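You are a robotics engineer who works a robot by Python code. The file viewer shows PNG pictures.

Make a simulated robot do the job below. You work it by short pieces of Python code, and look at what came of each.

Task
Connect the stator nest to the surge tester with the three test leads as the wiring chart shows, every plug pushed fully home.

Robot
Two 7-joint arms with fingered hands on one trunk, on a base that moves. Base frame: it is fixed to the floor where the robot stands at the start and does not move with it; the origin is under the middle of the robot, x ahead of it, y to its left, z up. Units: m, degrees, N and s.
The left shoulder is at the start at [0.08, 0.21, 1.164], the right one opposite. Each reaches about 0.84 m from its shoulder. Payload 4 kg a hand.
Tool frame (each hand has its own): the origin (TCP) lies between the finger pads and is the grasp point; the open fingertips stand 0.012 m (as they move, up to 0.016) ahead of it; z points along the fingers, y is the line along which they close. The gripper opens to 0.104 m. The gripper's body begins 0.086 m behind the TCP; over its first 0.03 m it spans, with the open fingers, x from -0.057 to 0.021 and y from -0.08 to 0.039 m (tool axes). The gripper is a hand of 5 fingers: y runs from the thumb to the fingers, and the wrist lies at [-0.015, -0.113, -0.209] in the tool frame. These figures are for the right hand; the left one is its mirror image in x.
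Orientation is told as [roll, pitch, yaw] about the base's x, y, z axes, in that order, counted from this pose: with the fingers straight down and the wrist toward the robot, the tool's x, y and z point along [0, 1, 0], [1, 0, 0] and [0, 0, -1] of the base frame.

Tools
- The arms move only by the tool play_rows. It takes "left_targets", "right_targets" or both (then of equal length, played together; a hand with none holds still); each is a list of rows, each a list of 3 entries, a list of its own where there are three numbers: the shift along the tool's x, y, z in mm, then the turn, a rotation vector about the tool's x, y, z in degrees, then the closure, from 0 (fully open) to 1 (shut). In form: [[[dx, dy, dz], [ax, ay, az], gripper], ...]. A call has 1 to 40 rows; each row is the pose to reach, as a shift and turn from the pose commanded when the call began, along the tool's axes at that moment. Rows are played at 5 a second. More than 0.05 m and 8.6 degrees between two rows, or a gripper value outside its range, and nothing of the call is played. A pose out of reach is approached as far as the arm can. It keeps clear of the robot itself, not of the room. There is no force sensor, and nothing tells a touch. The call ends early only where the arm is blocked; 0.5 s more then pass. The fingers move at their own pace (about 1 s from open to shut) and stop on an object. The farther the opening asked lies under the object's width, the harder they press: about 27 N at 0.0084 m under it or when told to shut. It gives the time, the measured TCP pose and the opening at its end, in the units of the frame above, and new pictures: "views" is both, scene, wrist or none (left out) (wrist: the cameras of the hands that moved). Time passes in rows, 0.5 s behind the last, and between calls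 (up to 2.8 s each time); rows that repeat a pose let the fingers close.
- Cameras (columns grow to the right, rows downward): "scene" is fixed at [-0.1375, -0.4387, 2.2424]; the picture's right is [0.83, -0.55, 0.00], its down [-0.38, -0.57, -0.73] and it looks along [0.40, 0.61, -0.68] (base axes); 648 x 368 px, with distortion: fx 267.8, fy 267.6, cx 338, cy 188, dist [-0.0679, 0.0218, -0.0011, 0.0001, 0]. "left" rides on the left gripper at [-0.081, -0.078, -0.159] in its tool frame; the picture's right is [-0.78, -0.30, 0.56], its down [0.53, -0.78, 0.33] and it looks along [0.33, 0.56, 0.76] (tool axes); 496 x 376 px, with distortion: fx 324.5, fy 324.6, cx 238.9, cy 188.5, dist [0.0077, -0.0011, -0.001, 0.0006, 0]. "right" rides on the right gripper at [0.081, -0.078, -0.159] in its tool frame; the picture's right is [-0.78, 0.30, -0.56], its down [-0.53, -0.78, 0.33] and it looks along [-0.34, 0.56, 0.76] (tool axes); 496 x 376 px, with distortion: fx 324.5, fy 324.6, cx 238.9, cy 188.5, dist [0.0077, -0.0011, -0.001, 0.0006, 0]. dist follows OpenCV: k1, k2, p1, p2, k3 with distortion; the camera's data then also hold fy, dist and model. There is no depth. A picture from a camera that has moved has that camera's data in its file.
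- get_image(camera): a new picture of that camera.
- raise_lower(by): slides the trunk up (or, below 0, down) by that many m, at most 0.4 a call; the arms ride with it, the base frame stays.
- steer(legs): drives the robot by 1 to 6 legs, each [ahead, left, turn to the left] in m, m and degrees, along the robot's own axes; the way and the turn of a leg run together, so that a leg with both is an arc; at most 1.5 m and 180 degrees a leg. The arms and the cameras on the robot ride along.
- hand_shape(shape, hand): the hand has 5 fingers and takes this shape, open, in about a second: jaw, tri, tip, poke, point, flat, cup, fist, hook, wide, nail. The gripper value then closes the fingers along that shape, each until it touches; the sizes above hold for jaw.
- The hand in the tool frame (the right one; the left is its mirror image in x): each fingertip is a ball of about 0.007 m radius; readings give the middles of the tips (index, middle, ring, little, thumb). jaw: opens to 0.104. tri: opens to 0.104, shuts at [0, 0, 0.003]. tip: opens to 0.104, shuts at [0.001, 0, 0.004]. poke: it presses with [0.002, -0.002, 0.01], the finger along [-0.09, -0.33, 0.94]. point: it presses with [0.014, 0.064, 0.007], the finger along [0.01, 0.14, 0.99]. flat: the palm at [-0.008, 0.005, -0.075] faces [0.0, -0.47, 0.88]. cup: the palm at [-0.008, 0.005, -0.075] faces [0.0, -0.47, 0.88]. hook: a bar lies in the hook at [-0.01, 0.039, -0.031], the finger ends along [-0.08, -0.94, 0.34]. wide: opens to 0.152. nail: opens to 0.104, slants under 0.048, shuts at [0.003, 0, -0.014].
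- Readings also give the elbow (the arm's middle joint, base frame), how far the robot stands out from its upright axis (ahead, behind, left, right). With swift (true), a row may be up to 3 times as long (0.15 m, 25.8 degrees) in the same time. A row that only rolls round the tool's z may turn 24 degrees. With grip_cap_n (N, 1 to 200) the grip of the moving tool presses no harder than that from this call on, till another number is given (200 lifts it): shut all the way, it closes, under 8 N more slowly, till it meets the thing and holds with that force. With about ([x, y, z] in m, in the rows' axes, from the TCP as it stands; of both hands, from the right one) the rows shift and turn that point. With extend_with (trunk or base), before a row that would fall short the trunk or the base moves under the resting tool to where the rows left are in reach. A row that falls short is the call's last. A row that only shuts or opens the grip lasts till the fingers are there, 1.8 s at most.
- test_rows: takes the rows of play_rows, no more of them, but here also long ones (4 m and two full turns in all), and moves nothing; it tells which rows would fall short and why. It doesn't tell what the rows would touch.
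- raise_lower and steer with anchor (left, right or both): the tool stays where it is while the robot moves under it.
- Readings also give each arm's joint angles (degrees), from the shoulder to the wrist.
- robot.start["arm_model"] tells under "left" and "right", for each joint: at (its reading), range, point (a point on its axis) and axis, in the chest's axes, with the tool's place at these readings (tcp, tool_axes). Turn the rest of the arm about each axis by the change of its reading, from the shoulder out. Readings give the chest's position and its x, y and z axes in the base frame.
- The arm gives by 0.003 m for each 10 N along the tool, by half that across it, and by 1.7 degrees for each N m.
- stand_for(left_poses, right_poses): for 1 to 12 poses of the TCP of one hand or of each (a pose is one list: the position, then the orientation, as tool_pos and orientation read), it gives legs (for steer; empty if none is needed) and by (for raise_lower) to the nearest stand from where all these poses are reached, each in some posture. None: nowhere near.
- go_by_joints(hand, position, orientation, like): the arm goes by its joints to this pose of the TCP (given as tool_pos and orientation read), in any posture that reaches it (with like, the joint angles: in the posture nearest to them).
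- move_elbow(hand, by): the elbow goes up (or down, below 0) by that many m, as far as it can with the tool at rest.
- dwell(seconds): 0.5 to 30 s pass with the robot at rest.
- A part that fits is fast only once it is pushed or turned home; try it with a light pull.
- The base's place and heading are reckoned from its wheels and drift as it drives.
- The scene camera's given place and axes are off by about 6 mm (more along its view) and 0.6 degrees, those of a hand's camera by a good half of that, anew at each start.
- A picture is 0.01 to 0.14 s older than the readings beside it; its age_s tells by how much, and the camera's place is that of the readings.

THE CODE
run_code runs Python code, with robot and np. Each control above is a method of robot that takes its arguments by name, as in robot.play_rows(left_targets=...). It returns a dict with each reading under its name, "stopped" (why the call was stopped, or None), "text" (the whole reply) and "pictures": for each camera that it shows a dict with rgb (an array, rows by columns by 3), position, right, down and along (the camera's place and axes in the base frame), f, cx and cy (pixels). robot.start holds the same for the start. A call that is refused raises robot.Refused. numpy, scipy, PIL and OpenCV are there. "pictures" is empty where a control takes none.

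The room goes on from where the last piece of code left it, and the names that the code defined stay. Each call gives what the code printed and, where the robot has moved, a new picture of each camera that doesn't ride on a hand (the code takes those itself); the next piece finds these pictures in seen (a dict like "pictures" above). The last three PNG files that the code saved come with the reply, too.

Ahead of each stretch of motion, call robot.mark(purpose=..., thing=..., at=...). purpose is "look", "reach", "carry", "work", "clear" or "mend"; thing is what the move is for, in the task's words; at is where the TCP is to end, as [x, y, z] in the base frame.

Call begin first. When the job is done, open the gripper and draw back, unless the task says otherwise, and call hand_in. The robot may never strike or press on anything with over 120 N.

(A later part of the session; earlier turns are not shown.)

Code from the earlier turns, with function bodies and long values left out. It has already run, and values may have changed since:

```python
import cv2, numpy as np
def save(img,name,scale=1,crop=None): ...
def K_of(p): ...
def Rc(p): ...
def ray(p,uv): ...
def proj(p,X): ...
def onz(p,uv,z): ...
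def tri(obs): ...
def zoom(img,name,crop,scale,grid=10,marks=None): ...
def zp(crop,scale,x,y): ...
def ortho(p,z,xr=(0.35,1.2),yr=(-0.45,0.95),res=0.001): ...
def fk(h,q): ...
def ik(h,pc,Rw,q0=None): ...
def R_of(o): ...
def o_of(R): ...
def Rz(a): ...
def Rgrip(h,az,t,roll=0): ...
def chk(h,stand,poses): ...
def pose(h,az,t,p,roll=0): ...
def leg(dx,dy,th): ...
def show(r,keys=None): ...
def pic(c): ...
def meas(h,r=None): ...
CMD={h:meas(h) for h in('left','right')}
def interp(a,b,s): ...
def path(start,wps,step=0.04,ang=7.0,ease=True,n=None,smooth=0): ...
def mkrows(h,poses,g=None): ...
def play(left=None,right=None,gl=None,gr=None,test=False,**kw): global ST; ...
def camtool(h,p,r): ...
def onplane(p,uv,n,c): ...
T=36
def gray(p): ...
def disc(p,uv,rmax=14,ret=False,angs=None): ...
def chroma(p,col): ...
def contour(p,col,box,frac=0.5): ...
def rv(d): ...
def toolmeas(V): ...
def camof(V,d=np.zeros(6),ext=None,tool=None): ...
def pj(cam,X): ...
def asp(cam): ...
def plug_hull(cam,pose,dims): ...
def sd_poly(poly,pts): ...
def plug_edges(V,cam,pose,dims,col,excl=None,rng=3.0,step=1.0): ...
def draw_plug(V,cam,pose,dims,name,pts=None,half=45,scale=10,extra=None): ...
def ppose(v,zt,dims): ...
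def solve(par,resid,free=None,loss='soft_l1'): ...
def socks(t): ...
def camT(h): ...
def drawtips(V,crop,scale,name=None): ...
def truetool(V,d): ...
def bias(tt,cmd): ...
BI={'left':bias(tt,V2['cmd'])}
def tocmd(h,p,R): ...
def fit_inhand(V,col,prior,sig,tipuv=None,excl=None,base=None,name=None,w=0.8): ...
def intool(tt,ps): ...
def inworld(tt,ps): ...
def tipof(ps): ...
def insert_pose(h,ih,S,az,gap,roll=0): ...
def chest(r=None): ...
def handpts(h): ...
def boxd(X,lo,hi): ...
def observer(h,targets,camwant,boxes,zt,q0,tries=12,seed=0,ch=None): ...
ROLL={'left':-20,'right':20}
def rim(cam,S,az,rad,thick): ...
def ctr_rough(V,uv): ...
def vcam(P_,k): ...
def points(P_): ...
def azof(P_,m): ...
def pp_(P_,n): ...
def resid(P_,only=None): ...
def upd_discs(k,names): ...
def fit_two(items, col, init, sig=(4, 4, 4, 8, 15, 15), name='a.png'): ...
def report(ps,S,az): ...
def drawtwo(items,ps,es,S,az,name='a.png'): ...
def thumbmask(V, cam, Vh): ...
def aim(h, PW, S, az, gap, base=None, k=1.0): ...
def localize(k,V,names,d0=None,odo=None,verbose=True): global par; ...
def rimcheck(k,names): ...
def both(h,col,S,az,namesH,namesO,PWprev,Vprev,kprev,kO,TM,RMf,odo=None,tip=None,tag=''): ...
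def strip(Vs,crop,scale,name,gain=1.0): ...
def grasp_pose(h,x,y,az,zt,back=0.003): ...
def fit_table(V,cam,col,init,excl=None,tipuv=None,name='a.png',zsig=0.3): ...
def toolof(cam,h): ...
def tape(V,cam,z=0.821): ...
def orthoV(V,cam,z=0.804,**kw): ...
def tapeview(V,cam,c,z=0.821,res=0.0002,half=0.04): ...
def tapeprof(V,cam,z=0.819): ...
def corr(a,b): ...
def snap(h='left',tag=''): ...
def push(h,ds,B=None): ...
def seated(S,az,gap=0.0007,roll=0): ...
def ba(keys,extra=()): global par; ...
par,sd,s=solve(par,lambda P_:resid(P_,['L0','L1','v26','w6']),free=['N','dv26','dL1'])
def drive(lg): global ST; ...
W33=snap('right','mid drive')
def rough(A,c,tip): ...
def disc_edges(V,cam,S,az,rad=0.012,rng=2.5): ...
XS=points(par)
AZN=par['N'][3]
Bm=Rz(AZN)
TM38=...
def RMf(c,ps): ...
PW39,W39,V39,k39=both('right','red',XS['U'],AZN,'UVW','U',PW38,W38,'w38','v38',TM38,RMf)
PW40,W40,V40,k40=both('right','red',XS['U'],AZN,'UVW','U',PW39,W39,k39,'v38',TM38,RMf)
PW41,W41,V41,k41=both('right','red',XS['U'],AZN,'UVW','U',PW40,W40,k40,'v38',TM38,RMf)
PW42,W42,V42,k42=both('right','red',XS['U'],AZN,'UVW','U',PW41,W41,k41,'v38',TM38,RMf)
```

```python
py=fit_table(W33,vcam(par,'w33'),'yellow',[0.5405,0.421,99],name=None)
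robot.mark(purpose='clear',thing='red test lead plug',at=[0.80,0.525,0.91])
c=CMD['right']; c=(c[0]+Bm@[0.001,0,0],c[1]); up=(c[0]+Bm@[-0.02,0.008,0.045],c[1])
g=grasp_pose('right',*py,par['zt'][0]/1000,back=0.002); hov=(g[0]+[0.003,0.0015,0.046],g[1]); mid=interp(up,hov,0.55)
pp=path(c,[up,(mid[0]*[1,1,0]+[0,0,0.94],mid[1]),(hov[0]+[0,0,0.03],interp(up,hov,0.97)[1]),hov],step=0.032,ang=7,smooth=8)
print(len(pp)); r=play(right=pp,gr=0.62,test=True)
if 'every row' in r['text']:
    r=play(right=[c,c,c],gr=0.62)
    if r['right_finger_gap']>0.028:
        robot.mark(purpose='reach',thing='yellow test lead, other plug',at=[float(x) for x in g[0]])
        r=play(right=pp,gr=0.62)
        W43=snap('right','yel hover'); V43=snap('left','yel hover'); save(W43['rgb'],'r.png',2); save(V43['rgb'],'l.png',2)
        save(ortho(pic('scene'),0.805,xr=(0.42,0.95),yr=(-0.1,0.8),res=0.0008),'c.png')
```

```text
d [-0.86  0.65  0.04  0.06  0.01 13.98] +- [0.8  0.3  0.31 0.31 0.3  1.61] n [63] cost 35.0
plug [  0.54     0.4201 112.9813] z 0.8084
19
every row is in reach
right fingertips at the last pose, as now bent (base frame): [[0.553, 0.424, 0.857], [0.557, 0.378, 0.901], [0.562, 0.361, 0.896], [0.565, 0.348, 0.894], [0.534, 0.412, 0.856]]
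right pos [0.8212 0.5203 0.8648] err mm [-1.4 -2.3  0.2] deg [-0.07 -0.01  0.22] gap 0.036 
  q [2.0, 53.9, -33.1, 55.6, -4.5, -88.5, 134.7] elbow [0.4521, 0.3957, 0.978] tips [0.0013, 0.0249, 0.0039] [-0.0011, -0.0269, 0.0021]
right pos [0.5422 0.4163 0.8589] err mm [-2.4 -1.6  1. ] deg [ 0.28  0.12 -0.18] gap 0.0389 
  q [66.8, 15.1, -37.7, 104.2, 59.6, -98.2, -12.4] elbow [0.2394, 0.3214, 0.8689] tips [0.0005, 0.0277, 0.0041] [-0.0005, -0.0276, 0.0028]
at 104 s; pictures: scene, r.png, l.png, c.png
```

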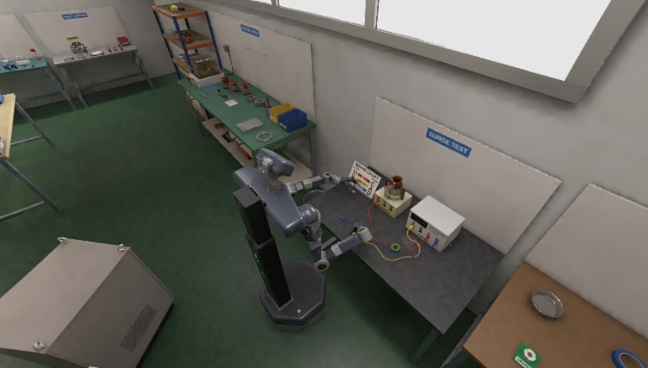

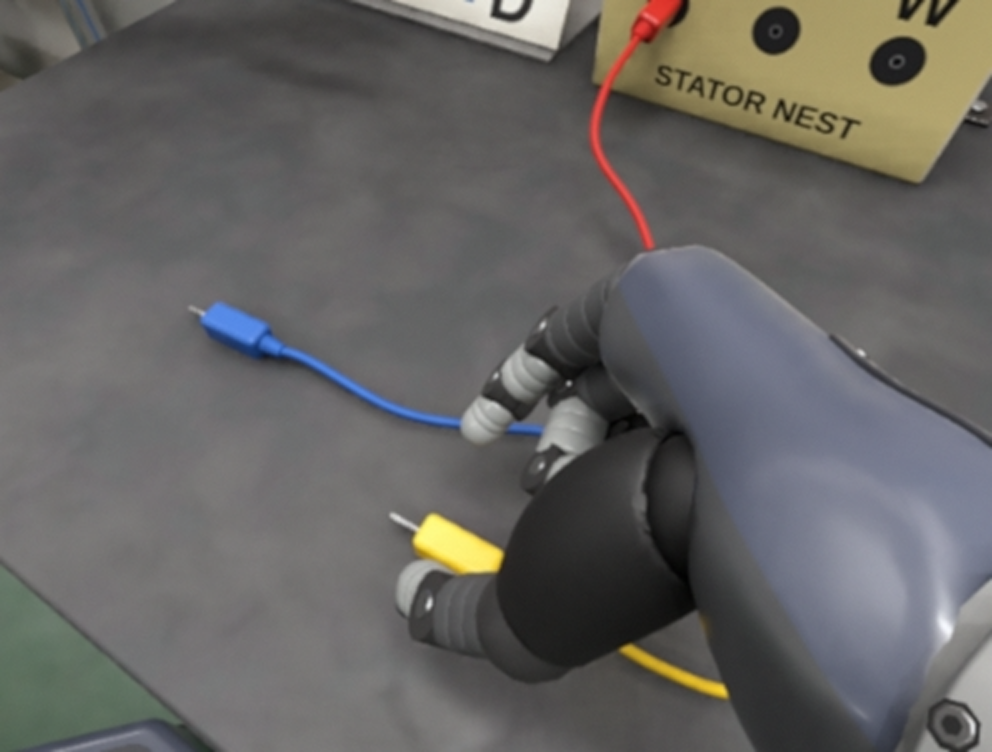

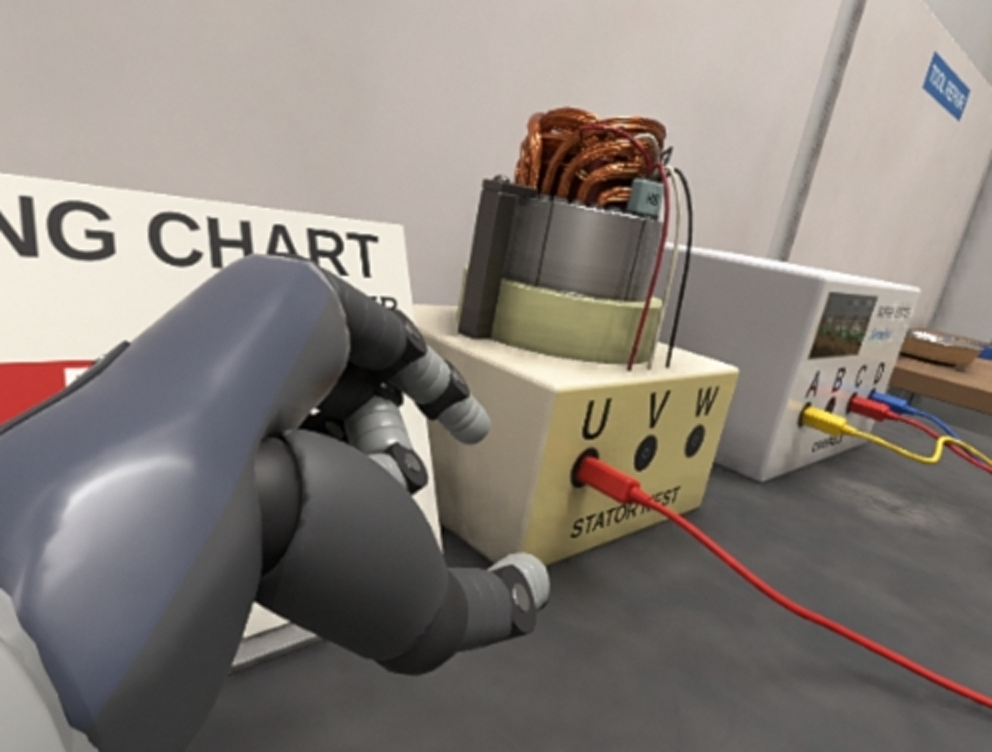

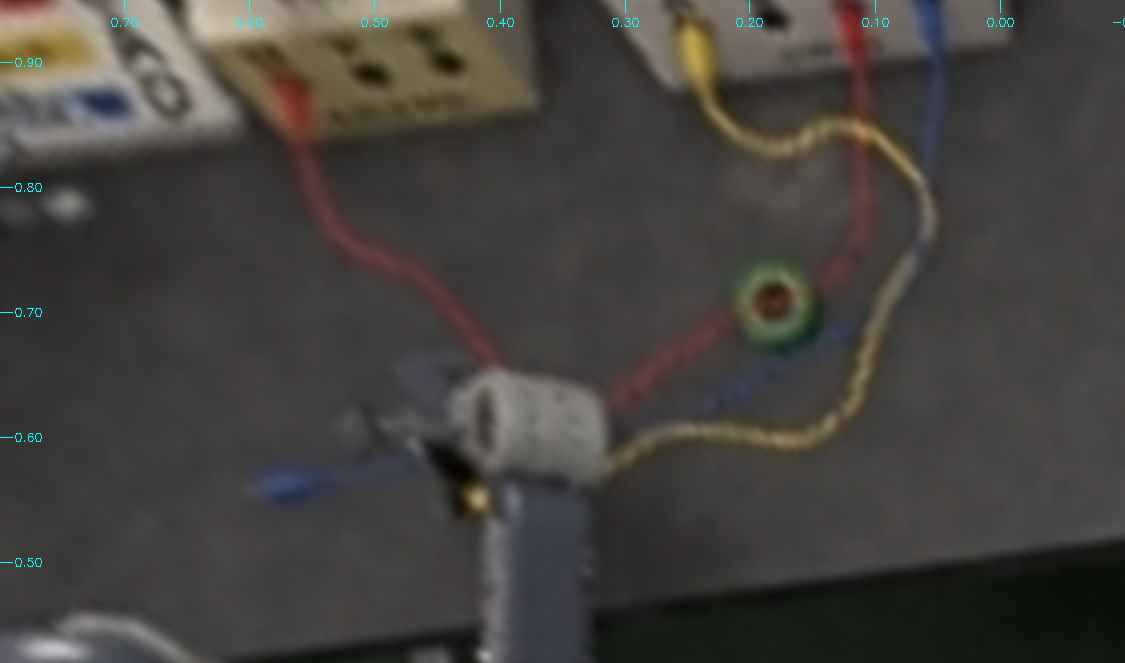

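```python
cam=localize('w43',W43,'VW'); A=asp(cam); cam=camof(W43)
pr=fit_table(W43,cam,'yellow',rough(asp(cam),(229,273),(194.5,256.5)),[[(262,245),(252,274),(247,286),(226,284),(218,278.5),(208,277),(198,281),(192,310),(262,310)]],np.array([194.5,256.5])); b=bias(W43['tm'],W43['cmd']); print(b[0])
pbl=fit_table(W43,cam,'blue',rough(asp(cam),(117.5,164.5),(94,153)),None,np.array([94,153.]),name='b.png')
```

```text
w43 [ 0.36  0.71 -0.05  0.01 -0.    0.05] {'V': 37, 'W': 42}
d [-0.55  1.5  -0.02 -0.02  0.02 -3.08] +- [0.17 0.13 0.3  0.3  0.3  0.43] n [67] cost 1.5
plug [ 0.542   0.4196 99.8754] z 0.8083
[-0.0023 -0.0018  0.0002]
d [-0.26 -0.67 -0.04 -0.02  0.03  1.41] +- [0.34 0.17 0.3  0.3  0.29 0.48] n [92] cost 1.8
plug [  0.5564   0.5646 100.9311] z 0.8083
at 104 s; pictures: a.png, b.png
```

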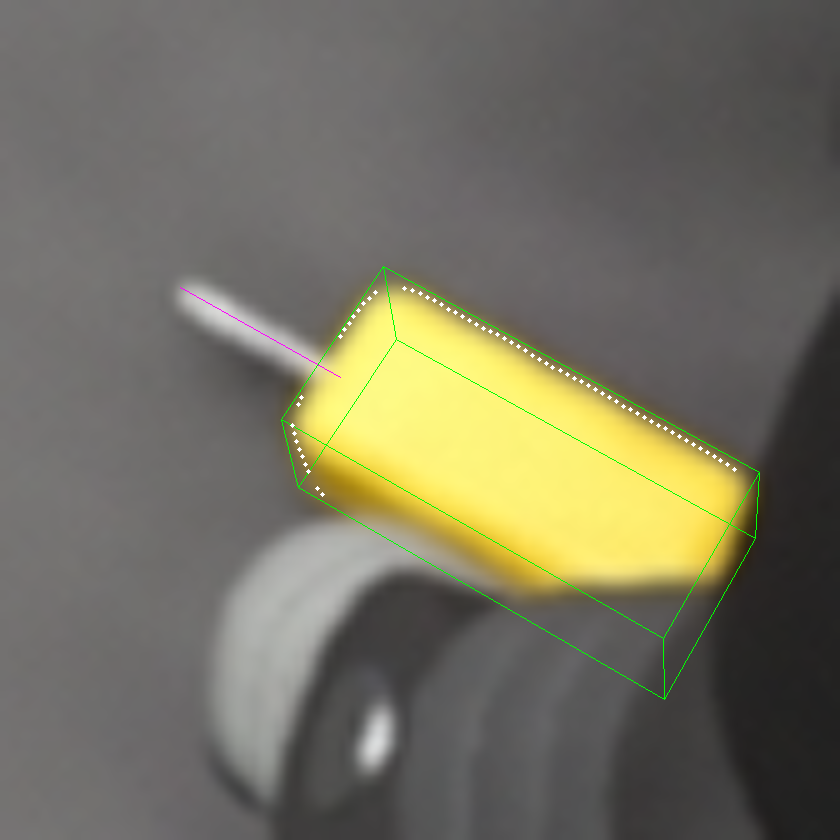

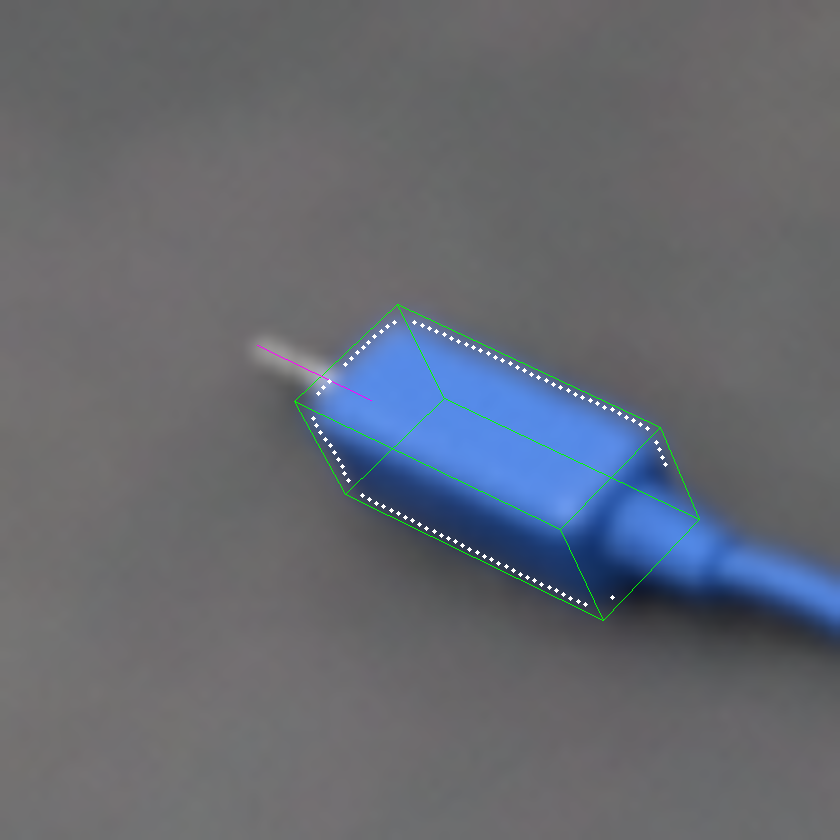

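```python
BI['right']=(np.array([b[0][0],b[0][1],0.0011]),b[1])
g=grasp_pose('right',*pr,par['zt'][0]/1000,back=0.002); gc=tocmd('right',*g); print(gc[0])
pp=path(CMD['right'],[(gc[0]+[0,0,0.018],gc[1]),gc],step=0.015,ang=6.5); r=play(right=pp,test=True)
if 'every row' in r['text']:
    r=play(right=pp)
    W44=snap('right','yel down'); _=drawtips(W44,(170,180,280,315),7,'b.png')
    cam=camof(W44); pr2=fit_table(W44,cam,'yellow',pr,name='c.png'); print(W44['tm'][0],intool(W44['tm'],(np.r_[pr2[:2],0.8083],Rz(pr2[2])))[0])
```

```text
[0.545  0.4175 0.8108]
every row is in reach
right fingertips at the last pose, as now bent (base frame): [[0.57, 0.423, 0.808], [0.546, 0.382, 0.844], [0.547, 0.363, 0.842], [0.547, 0.351, 0.839], [0.516, 0.413, 0.808]]
right pos [0.5436 0.4168 0.8122] err mm [-1.4 -0.7  1.4] deg [-0.07 -0.24 -0.22] gap 0.0391 
  q [69.9, 1.0, -35.7, 106.9, 47.6, -89.3, -16.2] elbow [0.2004, 0.3864, 0.8628] tips [0.0005, 0.0277, 0.0041] [0.0009, -0.0264, 0.0026]
d [-0.2  -0.11  0.56  0.16  0.04  0.1 ] +- [0.19 0.29 0.64 0.38 0.3  0.34] n [138] cost 6.0
plug [ 0.5422  0.4195 99.9771] z 0.8089
[0.5439 0.4155 0.8122] [ 0.0011 -0.001   0.0056]
at 105 s; pictures: scene, b.png, c.png
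```

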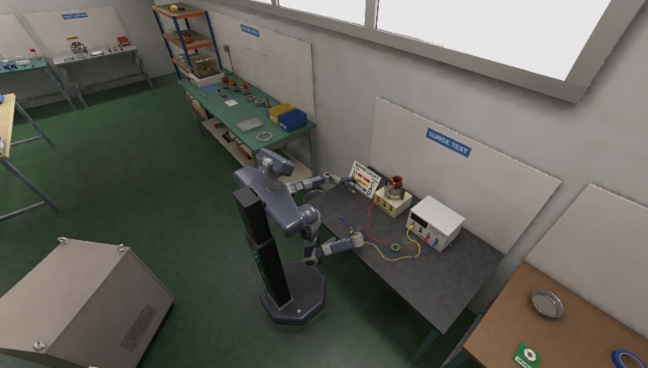

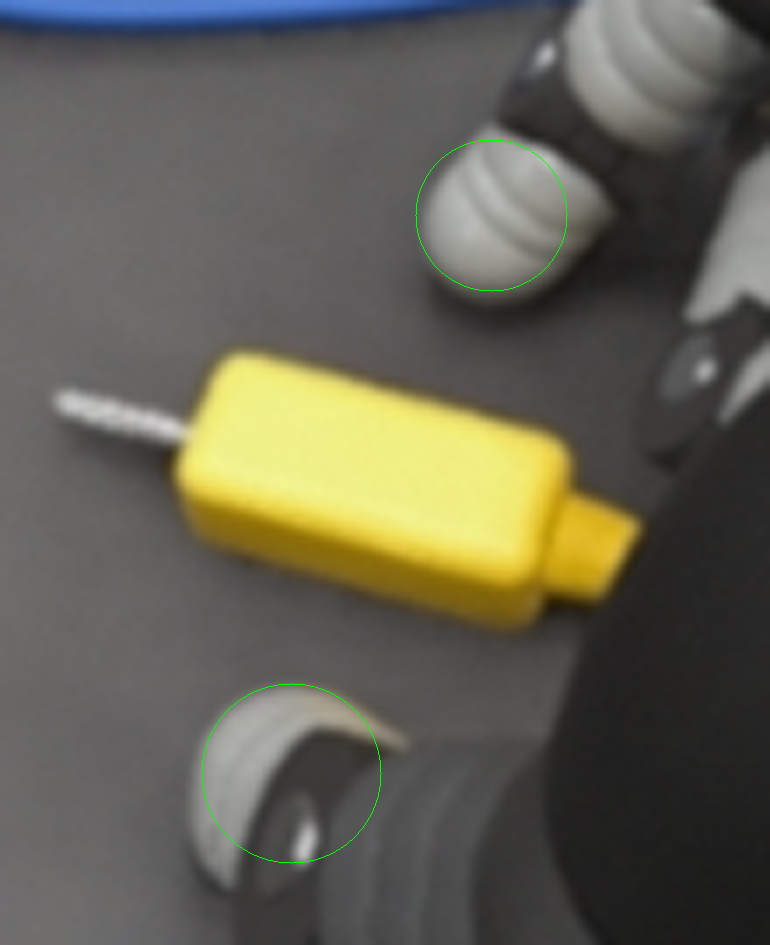

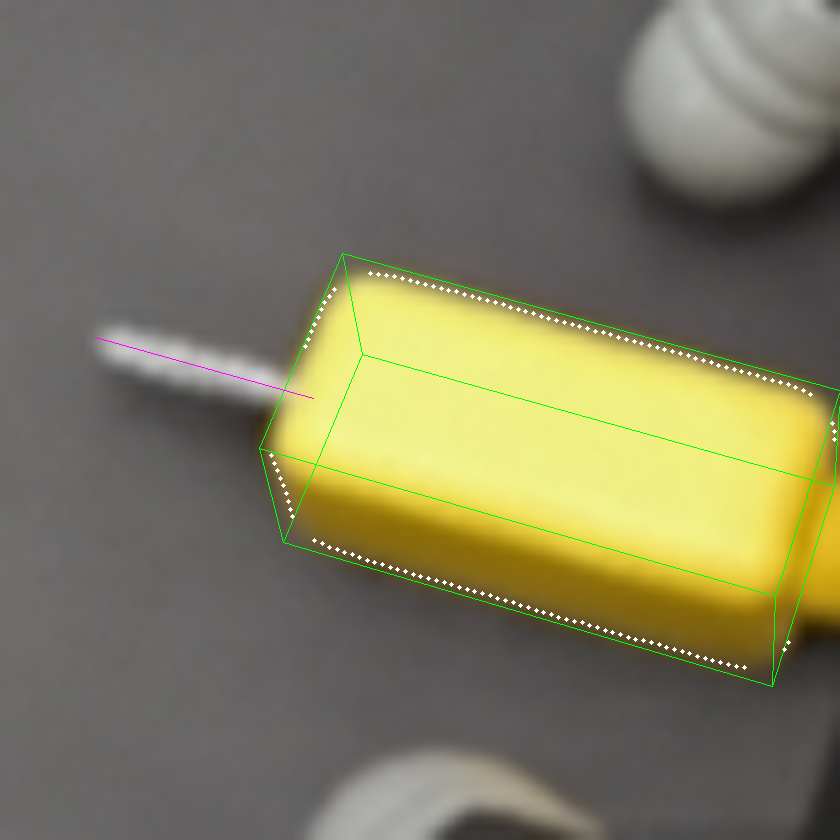

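```python
c=CMD['right']
r=play(right=[c,c,c,c],gr=[0.75,1.0,1.0,1.0])
W45=snap('right','yel grip'); print(W45['tm'][0])
IHn=intool(W45['tm'],(np.r_[pr2[:2],0.8083],Rz(pr2[2])))
_=drawtips(W45,(170,190,280,295),8,'a.png')
IHr=fit_inhand(W45,'yellow',(IHn[0],IHn[1]@Rz(3)),[2,2,1,4,3,10],None,TM38,name='b.png')
BI['right']=(np.array([-0.0003,-0.0027,0.0007]),rv([-0.1,-0.1,-0.2]))
pre=insert_pose('right',(IHr[0]+[-0.0005,0,0.001],IHr[1]),XS['V'],AZN,0.022,ROLL['right']); pc=tocmd('right',*pre); c0=CMD['right']
top1=(np.array([0.60,0.34,1.14]),Rgrip('right',75,T+20,5)); top2=(np.array([0.755,0.375,1.135]),Rgrip('right',35,T+20,12))
ppa=path(c0,[(c0[0]+[0,-0.005,0.10],Rgrip('right',96,T+3)),(np.array([0.565,0.385,1.04]),Rgrip('right',86,T+13,3)),top1],step=0.032,ang=6.5,smooth=12)
ppb=path(top1,[top2,(np.array([0.775,0.44,1.0]),interp(top2,pc,0.6)[1]),(pc[0]+[-0.010,0,0.04],pc[1]),pc],step=0.03,ang=6.5,smooth=12)
print(len(ppa),len(ppb)); _=play(right=ppa+ppb,test=True)
```

```text
right pos [0.5435 0.4171 0.8122] err mm [-1.5 -0.4  1.4] deg [-0.07 -0.24 -0.22] gap 0.0057 
  q [69.9, 1.0, -35.7, 106.9, 47.6, -89.3, -16.2] elbow [0.2004, 0.3864, 0.8628] tips [0.0012, 0.0098, 0.0049] [0.0025, -0.0155, 0.0045]
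[0.5438 0.4158 0.8123]
d [ 0.58  2.27  0.25 -1.29  0.79 -1.73] +- [0.25 0.41 0.89 1.96 2.28 1.16] n 78 cost 6.4
12 17
every row is in reach
right fingertips at the last pose, as now bent (base frame): [[0.796, 0.445, 0.856], [0.758, 0.441, 0.895], [0.739, 0.442, 0.894], [0.727, 0.443, 0.892], [0.794, 0.469, 0.867]]
at 107 s; pictures: scene, a.png, b.png
```

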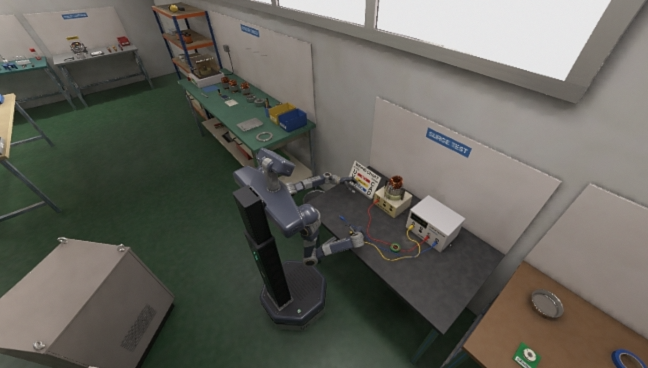

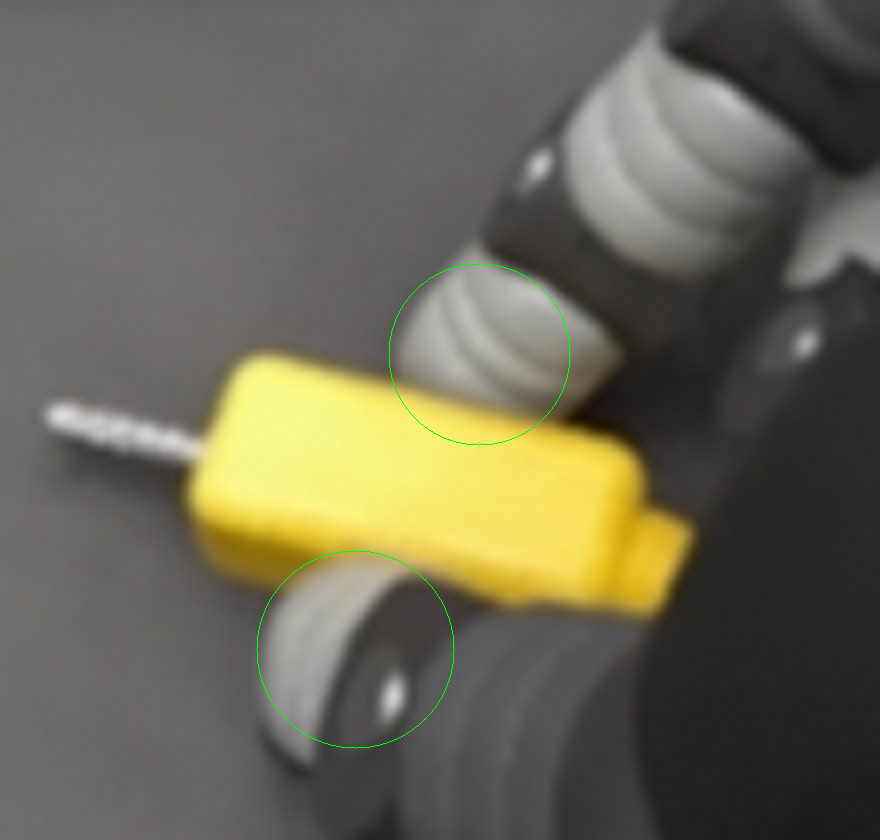

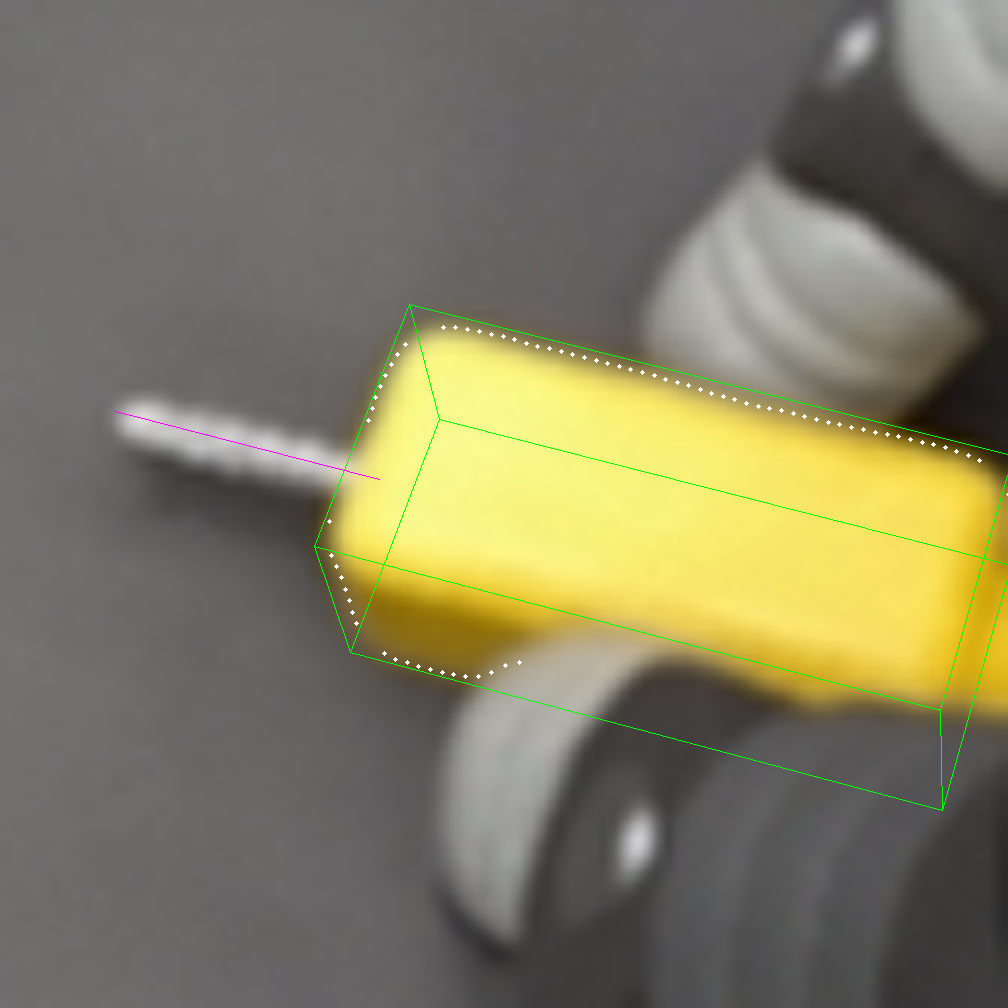

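```python
robot.mark(purpose='carry',thing='yellow test lead plug to nest socket V',at=[float(x) for x in pre[0]])
r=play(right=ppa,gr=1.0)
W46=snap('right','yel top'); V46=snap('left','yel top'); save(W46['rgb'],'r.png',2); save(V46['rgb'],'l.png',2)
zoom(pic('scene')['rgb'],'c.png',(310,160,450,280),8)
```

```text
right pos [0.5998 0.3381 1.1394] err mm [-0.2 -1.9 -0.6] deg [ 0.14 -0.24 -0.12] gap 0.0071 
  q [63.6, 53.9, -18.7, 109.4, 75.9, -101.0, 56.8] elbow [0.3431, 0.1883, 0.9708] tips [0.0011, 0.0086, 0.0044] [0.0006, -0.0143, 0.003]
at 110 s; pictures: scene, r.png, l.png, c.png
```

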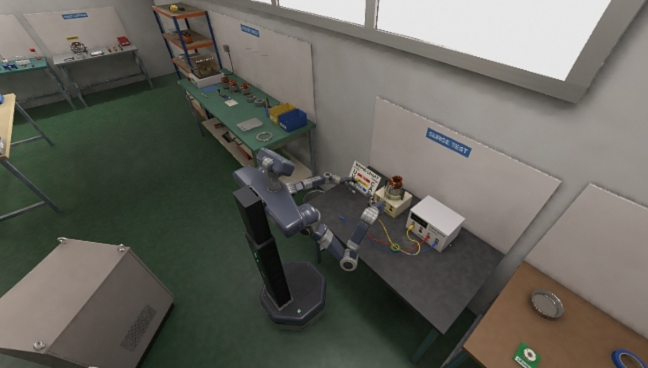

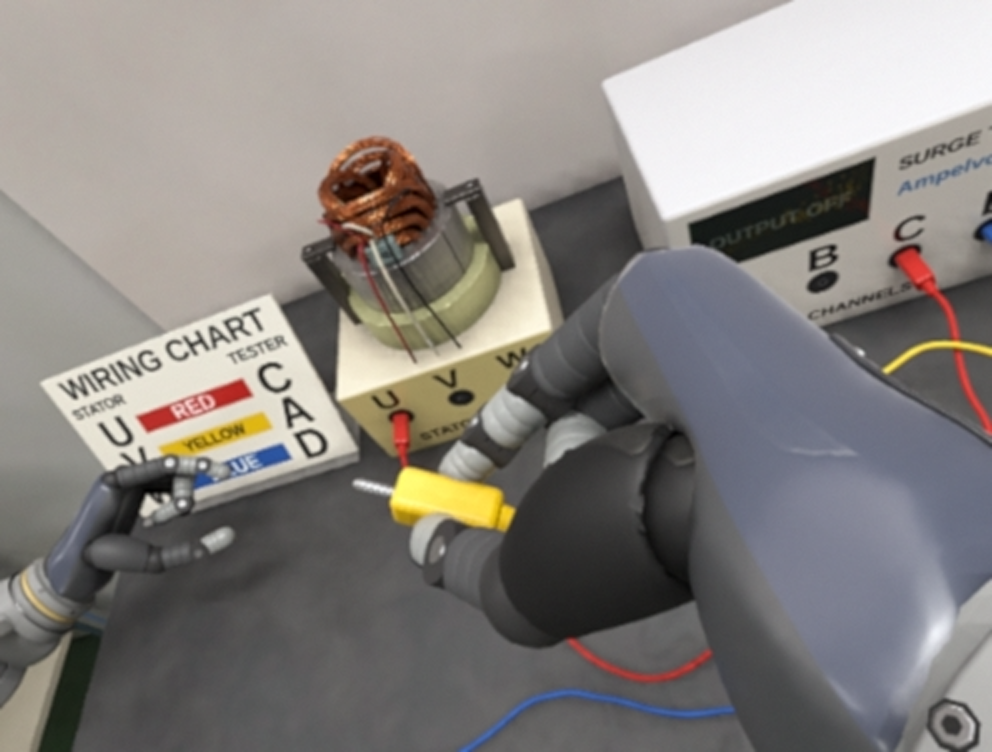

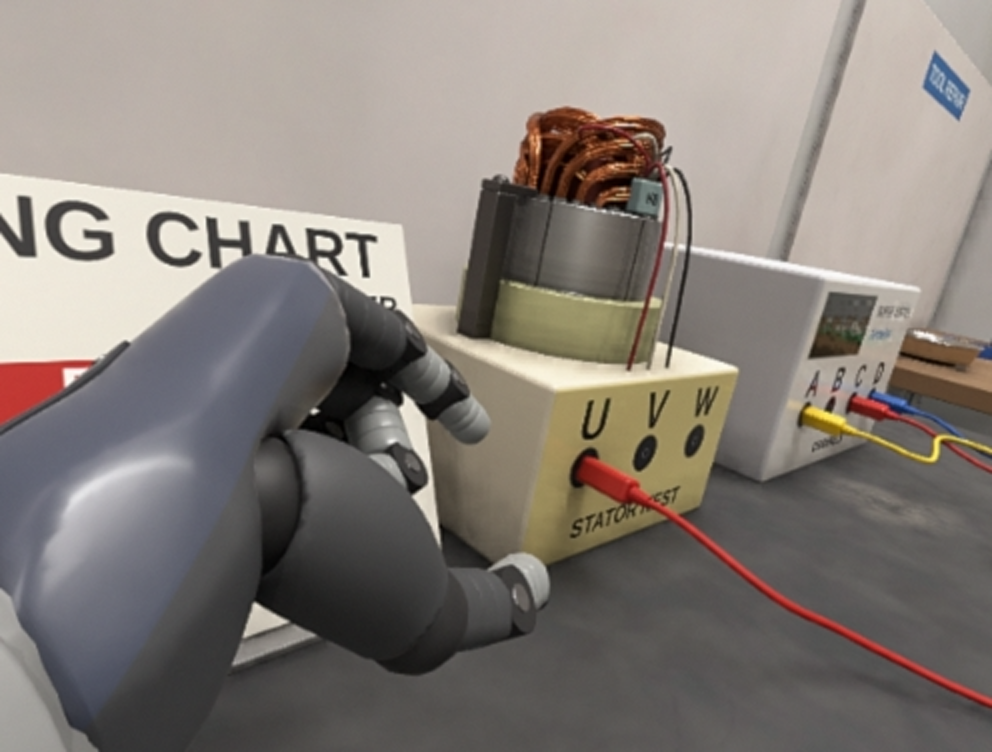

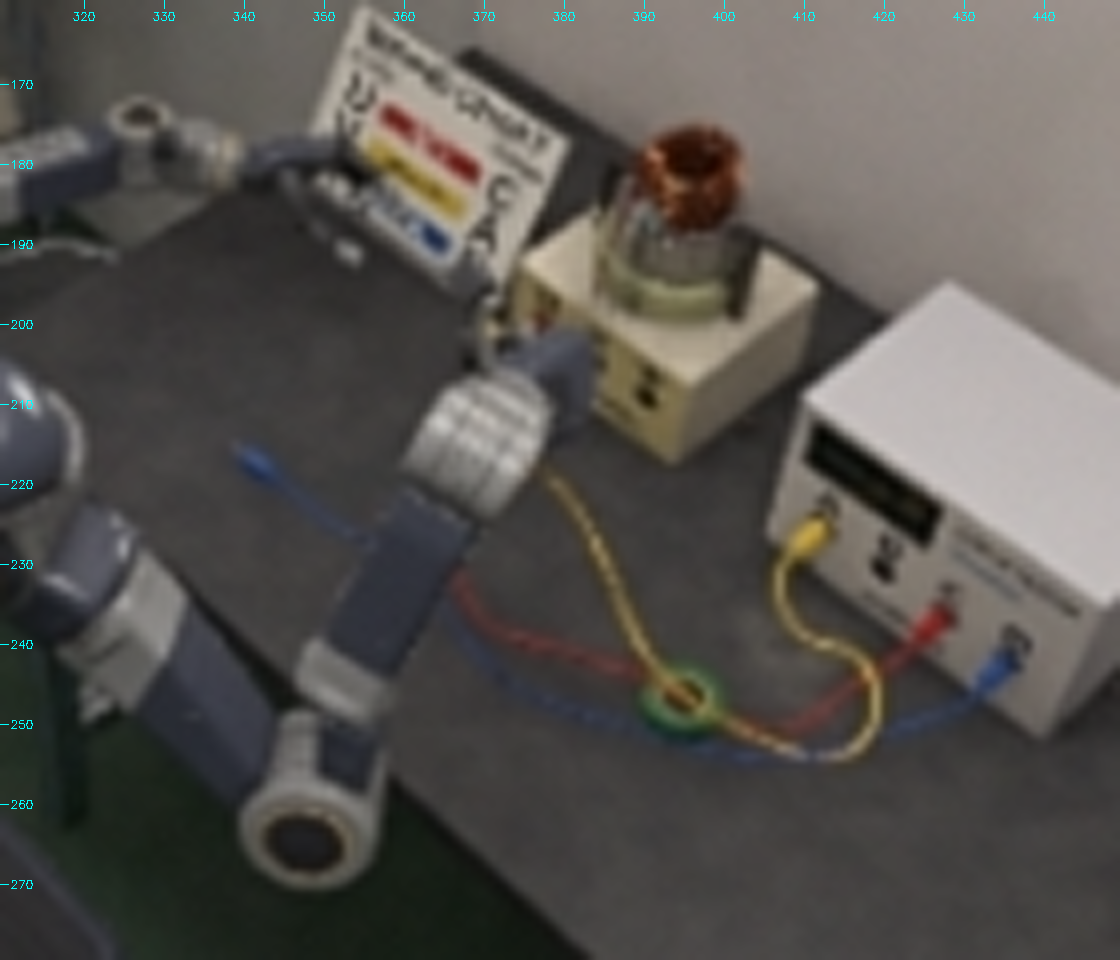

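```python
r=play(right=ppb,gr=1.0)
W47=snap('right','yel pre'); V47=snap('left','yel pre'); save(W47['rgb'],'r.png',2); save(V47['rgb'],'l.png',2)
zoom(pic('scene')['rgb'],'c.png',(310,160,450,280),8)
```

```text
right pos [0.7908 0.4528 0.8617] err mm [-2.  -2.  -0.6] deg [-0.39 -0.16  0.2 ] gap 0.0066 
  q [22.3, 48.7, -49.5, 73.2, 5.5, -89.1, 132.3] elbow [0.4225, 0.3122, 0.9559] tips [0.0011, 0.0086, 0.0044] [0.0026, -0.0138, 0.0028]
at 115 s; pictures: scene, r.png, l.png, c.png
```

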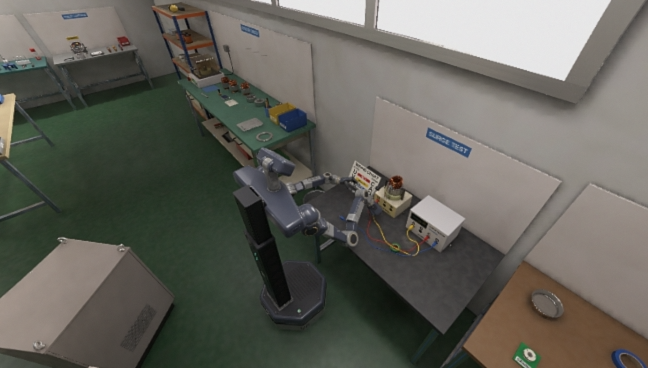

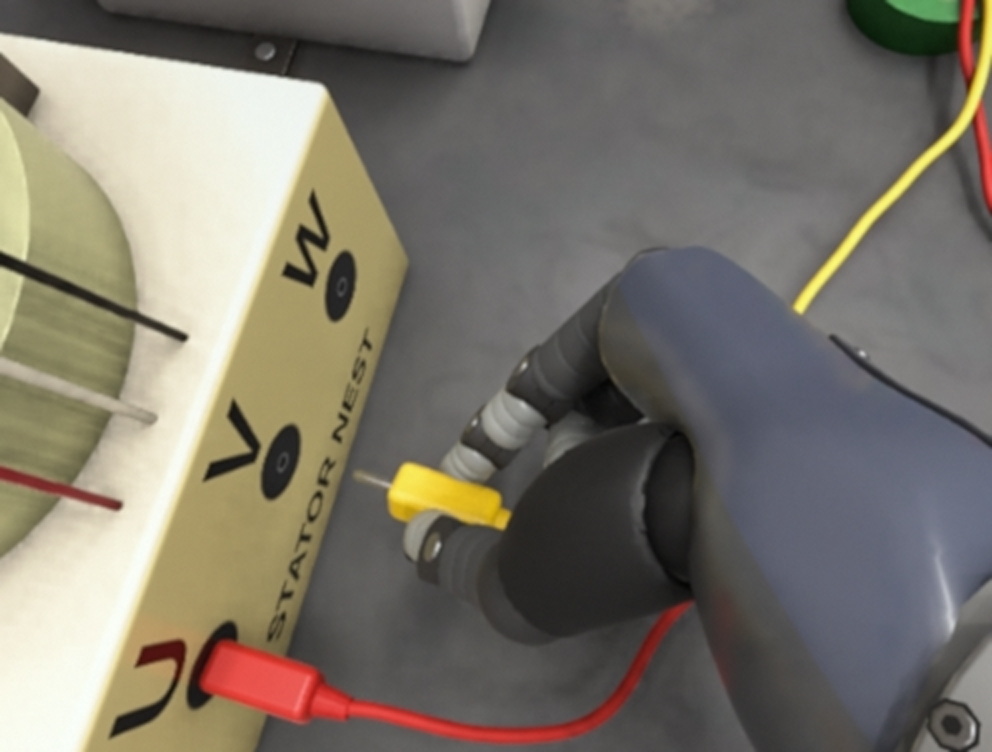

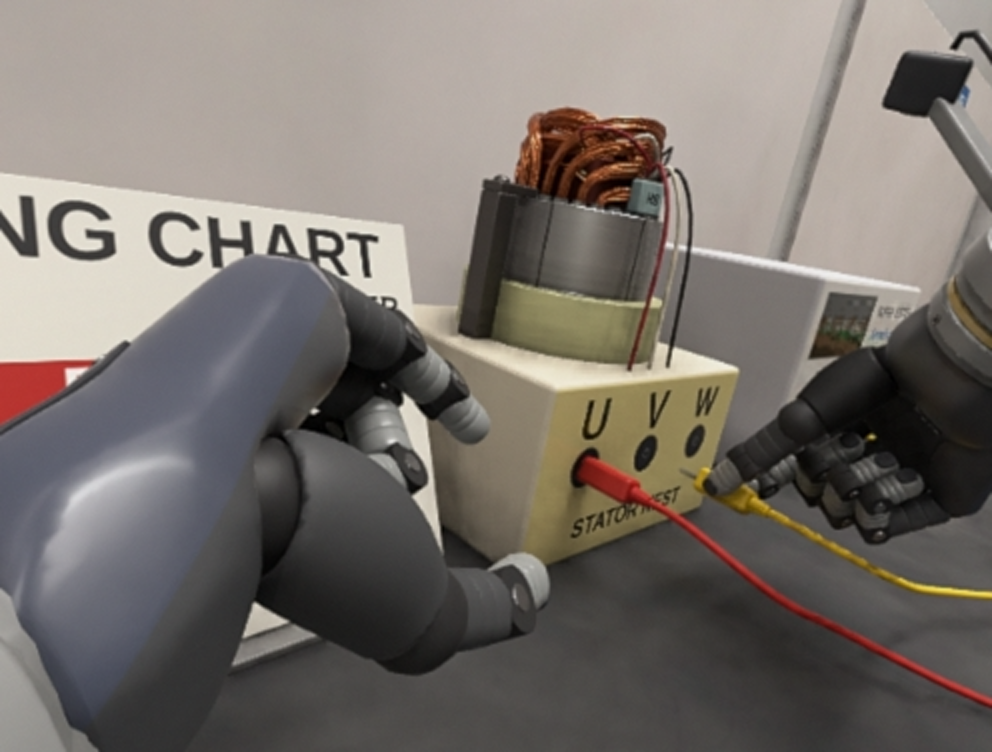

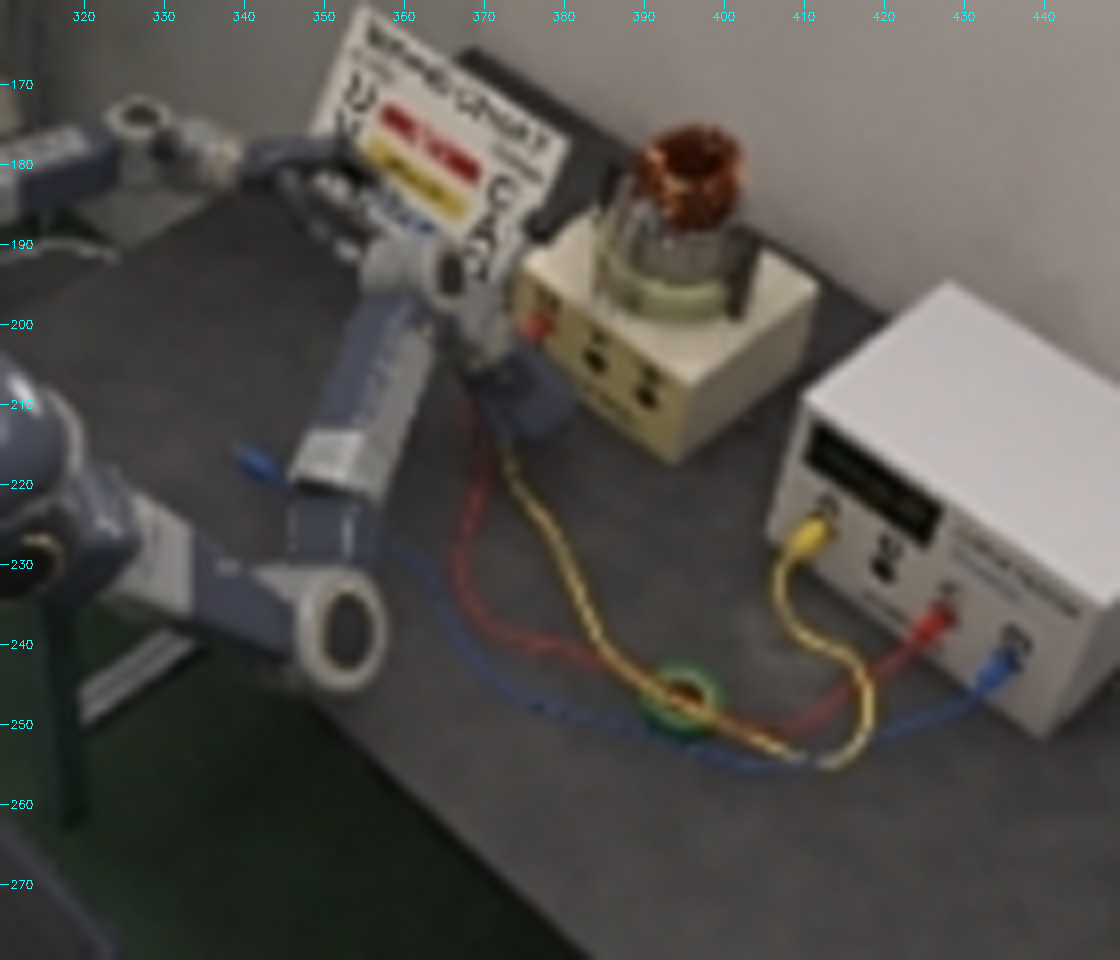

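```python
cH=localize('w47',W47,'UVW'); cO=localize('v47',V47,'VW',par['dv38'])
zoom(W47['rgb'],'b.png',(125,200,270,290),8); zoom(V47['rgb'],'c.png',(305,205,405,275),12)
```

```text
w47 [ 0.46  0.15  0.64  0.02 -0.02 -0.07] {'U': 25, 'V': 42, 'W': 42}
v47 [ 0.16  0.22  0.2   0.   -0.01 -0.01] {'V': 42, 'W': 42}
at 115 s; pictures: b.png, c.png
```

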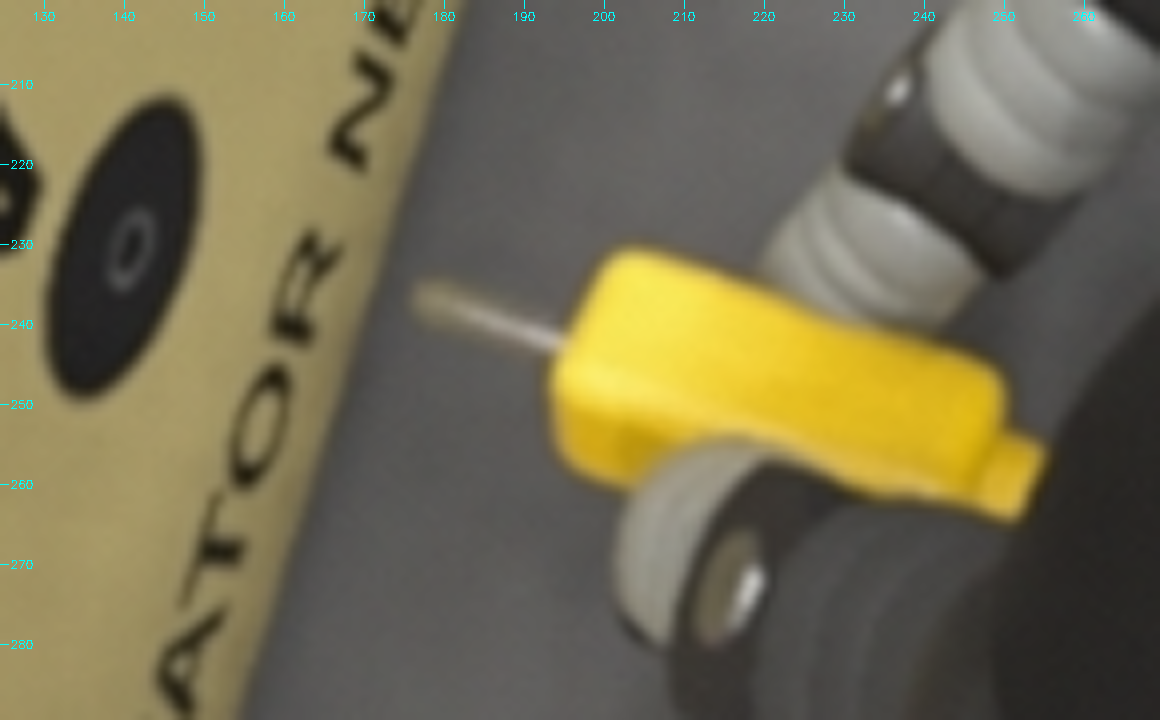

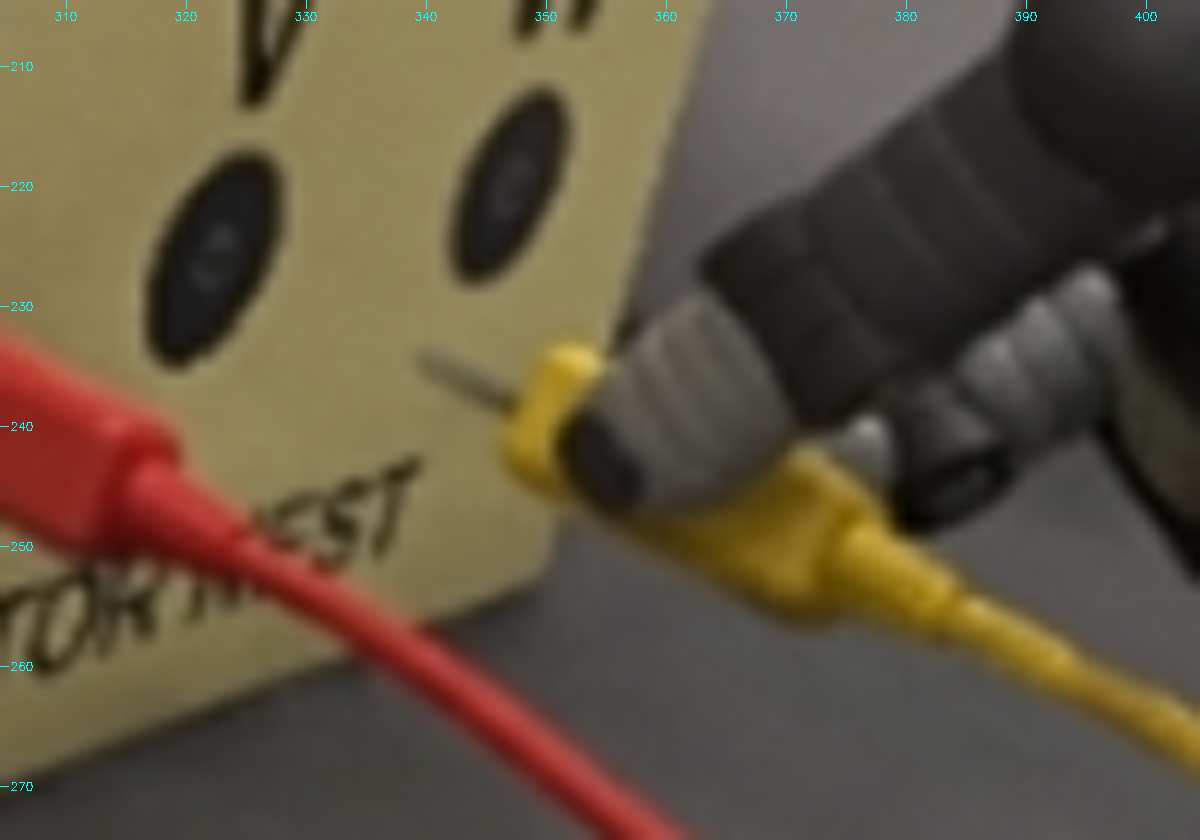

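```python
TM47=[[(270,245),(252,267),(232,260),(224,254),(216,252),(207,254.5),(201,262),(198,300),(270,300)]]
RM47=[[(372,222),(356,233.5),(351.5,238),(349.5,243),(352,249),(358,250.5),(367,246.5),(371,241.5),(390,235)]]
tt=toolof(cH,'right'); items=[(W47,cH,TM47,np.array(zp((125,200),8,410,294))),(V47,cO,RM47,np.array(zp((305,205),12,415,355)))]
PW47,es=fit_two(items,'yellow',inworld(tt,IHr)); report(PW47,XS['V'],AZN); drawtwo(items,PW47,es,XS['V'],AZN); print(intool(tt,PW47)[0])
```

```text
d [ 0.43 -0.98 -0.32  0.27 -2.59 -3.09] +- [0.12 0.11 0.19 1.63 0.77 0.49] n [90, 41] cost 18.7
tip rel. hole (ahead,left,up) mm [-23.01  -2.08   0.35] body gap 37.13 yaw -3.5 pitch up 1.4
[ 0.0015 -0.0023  0.006 ]
at 115 s; pictures: a.png
```

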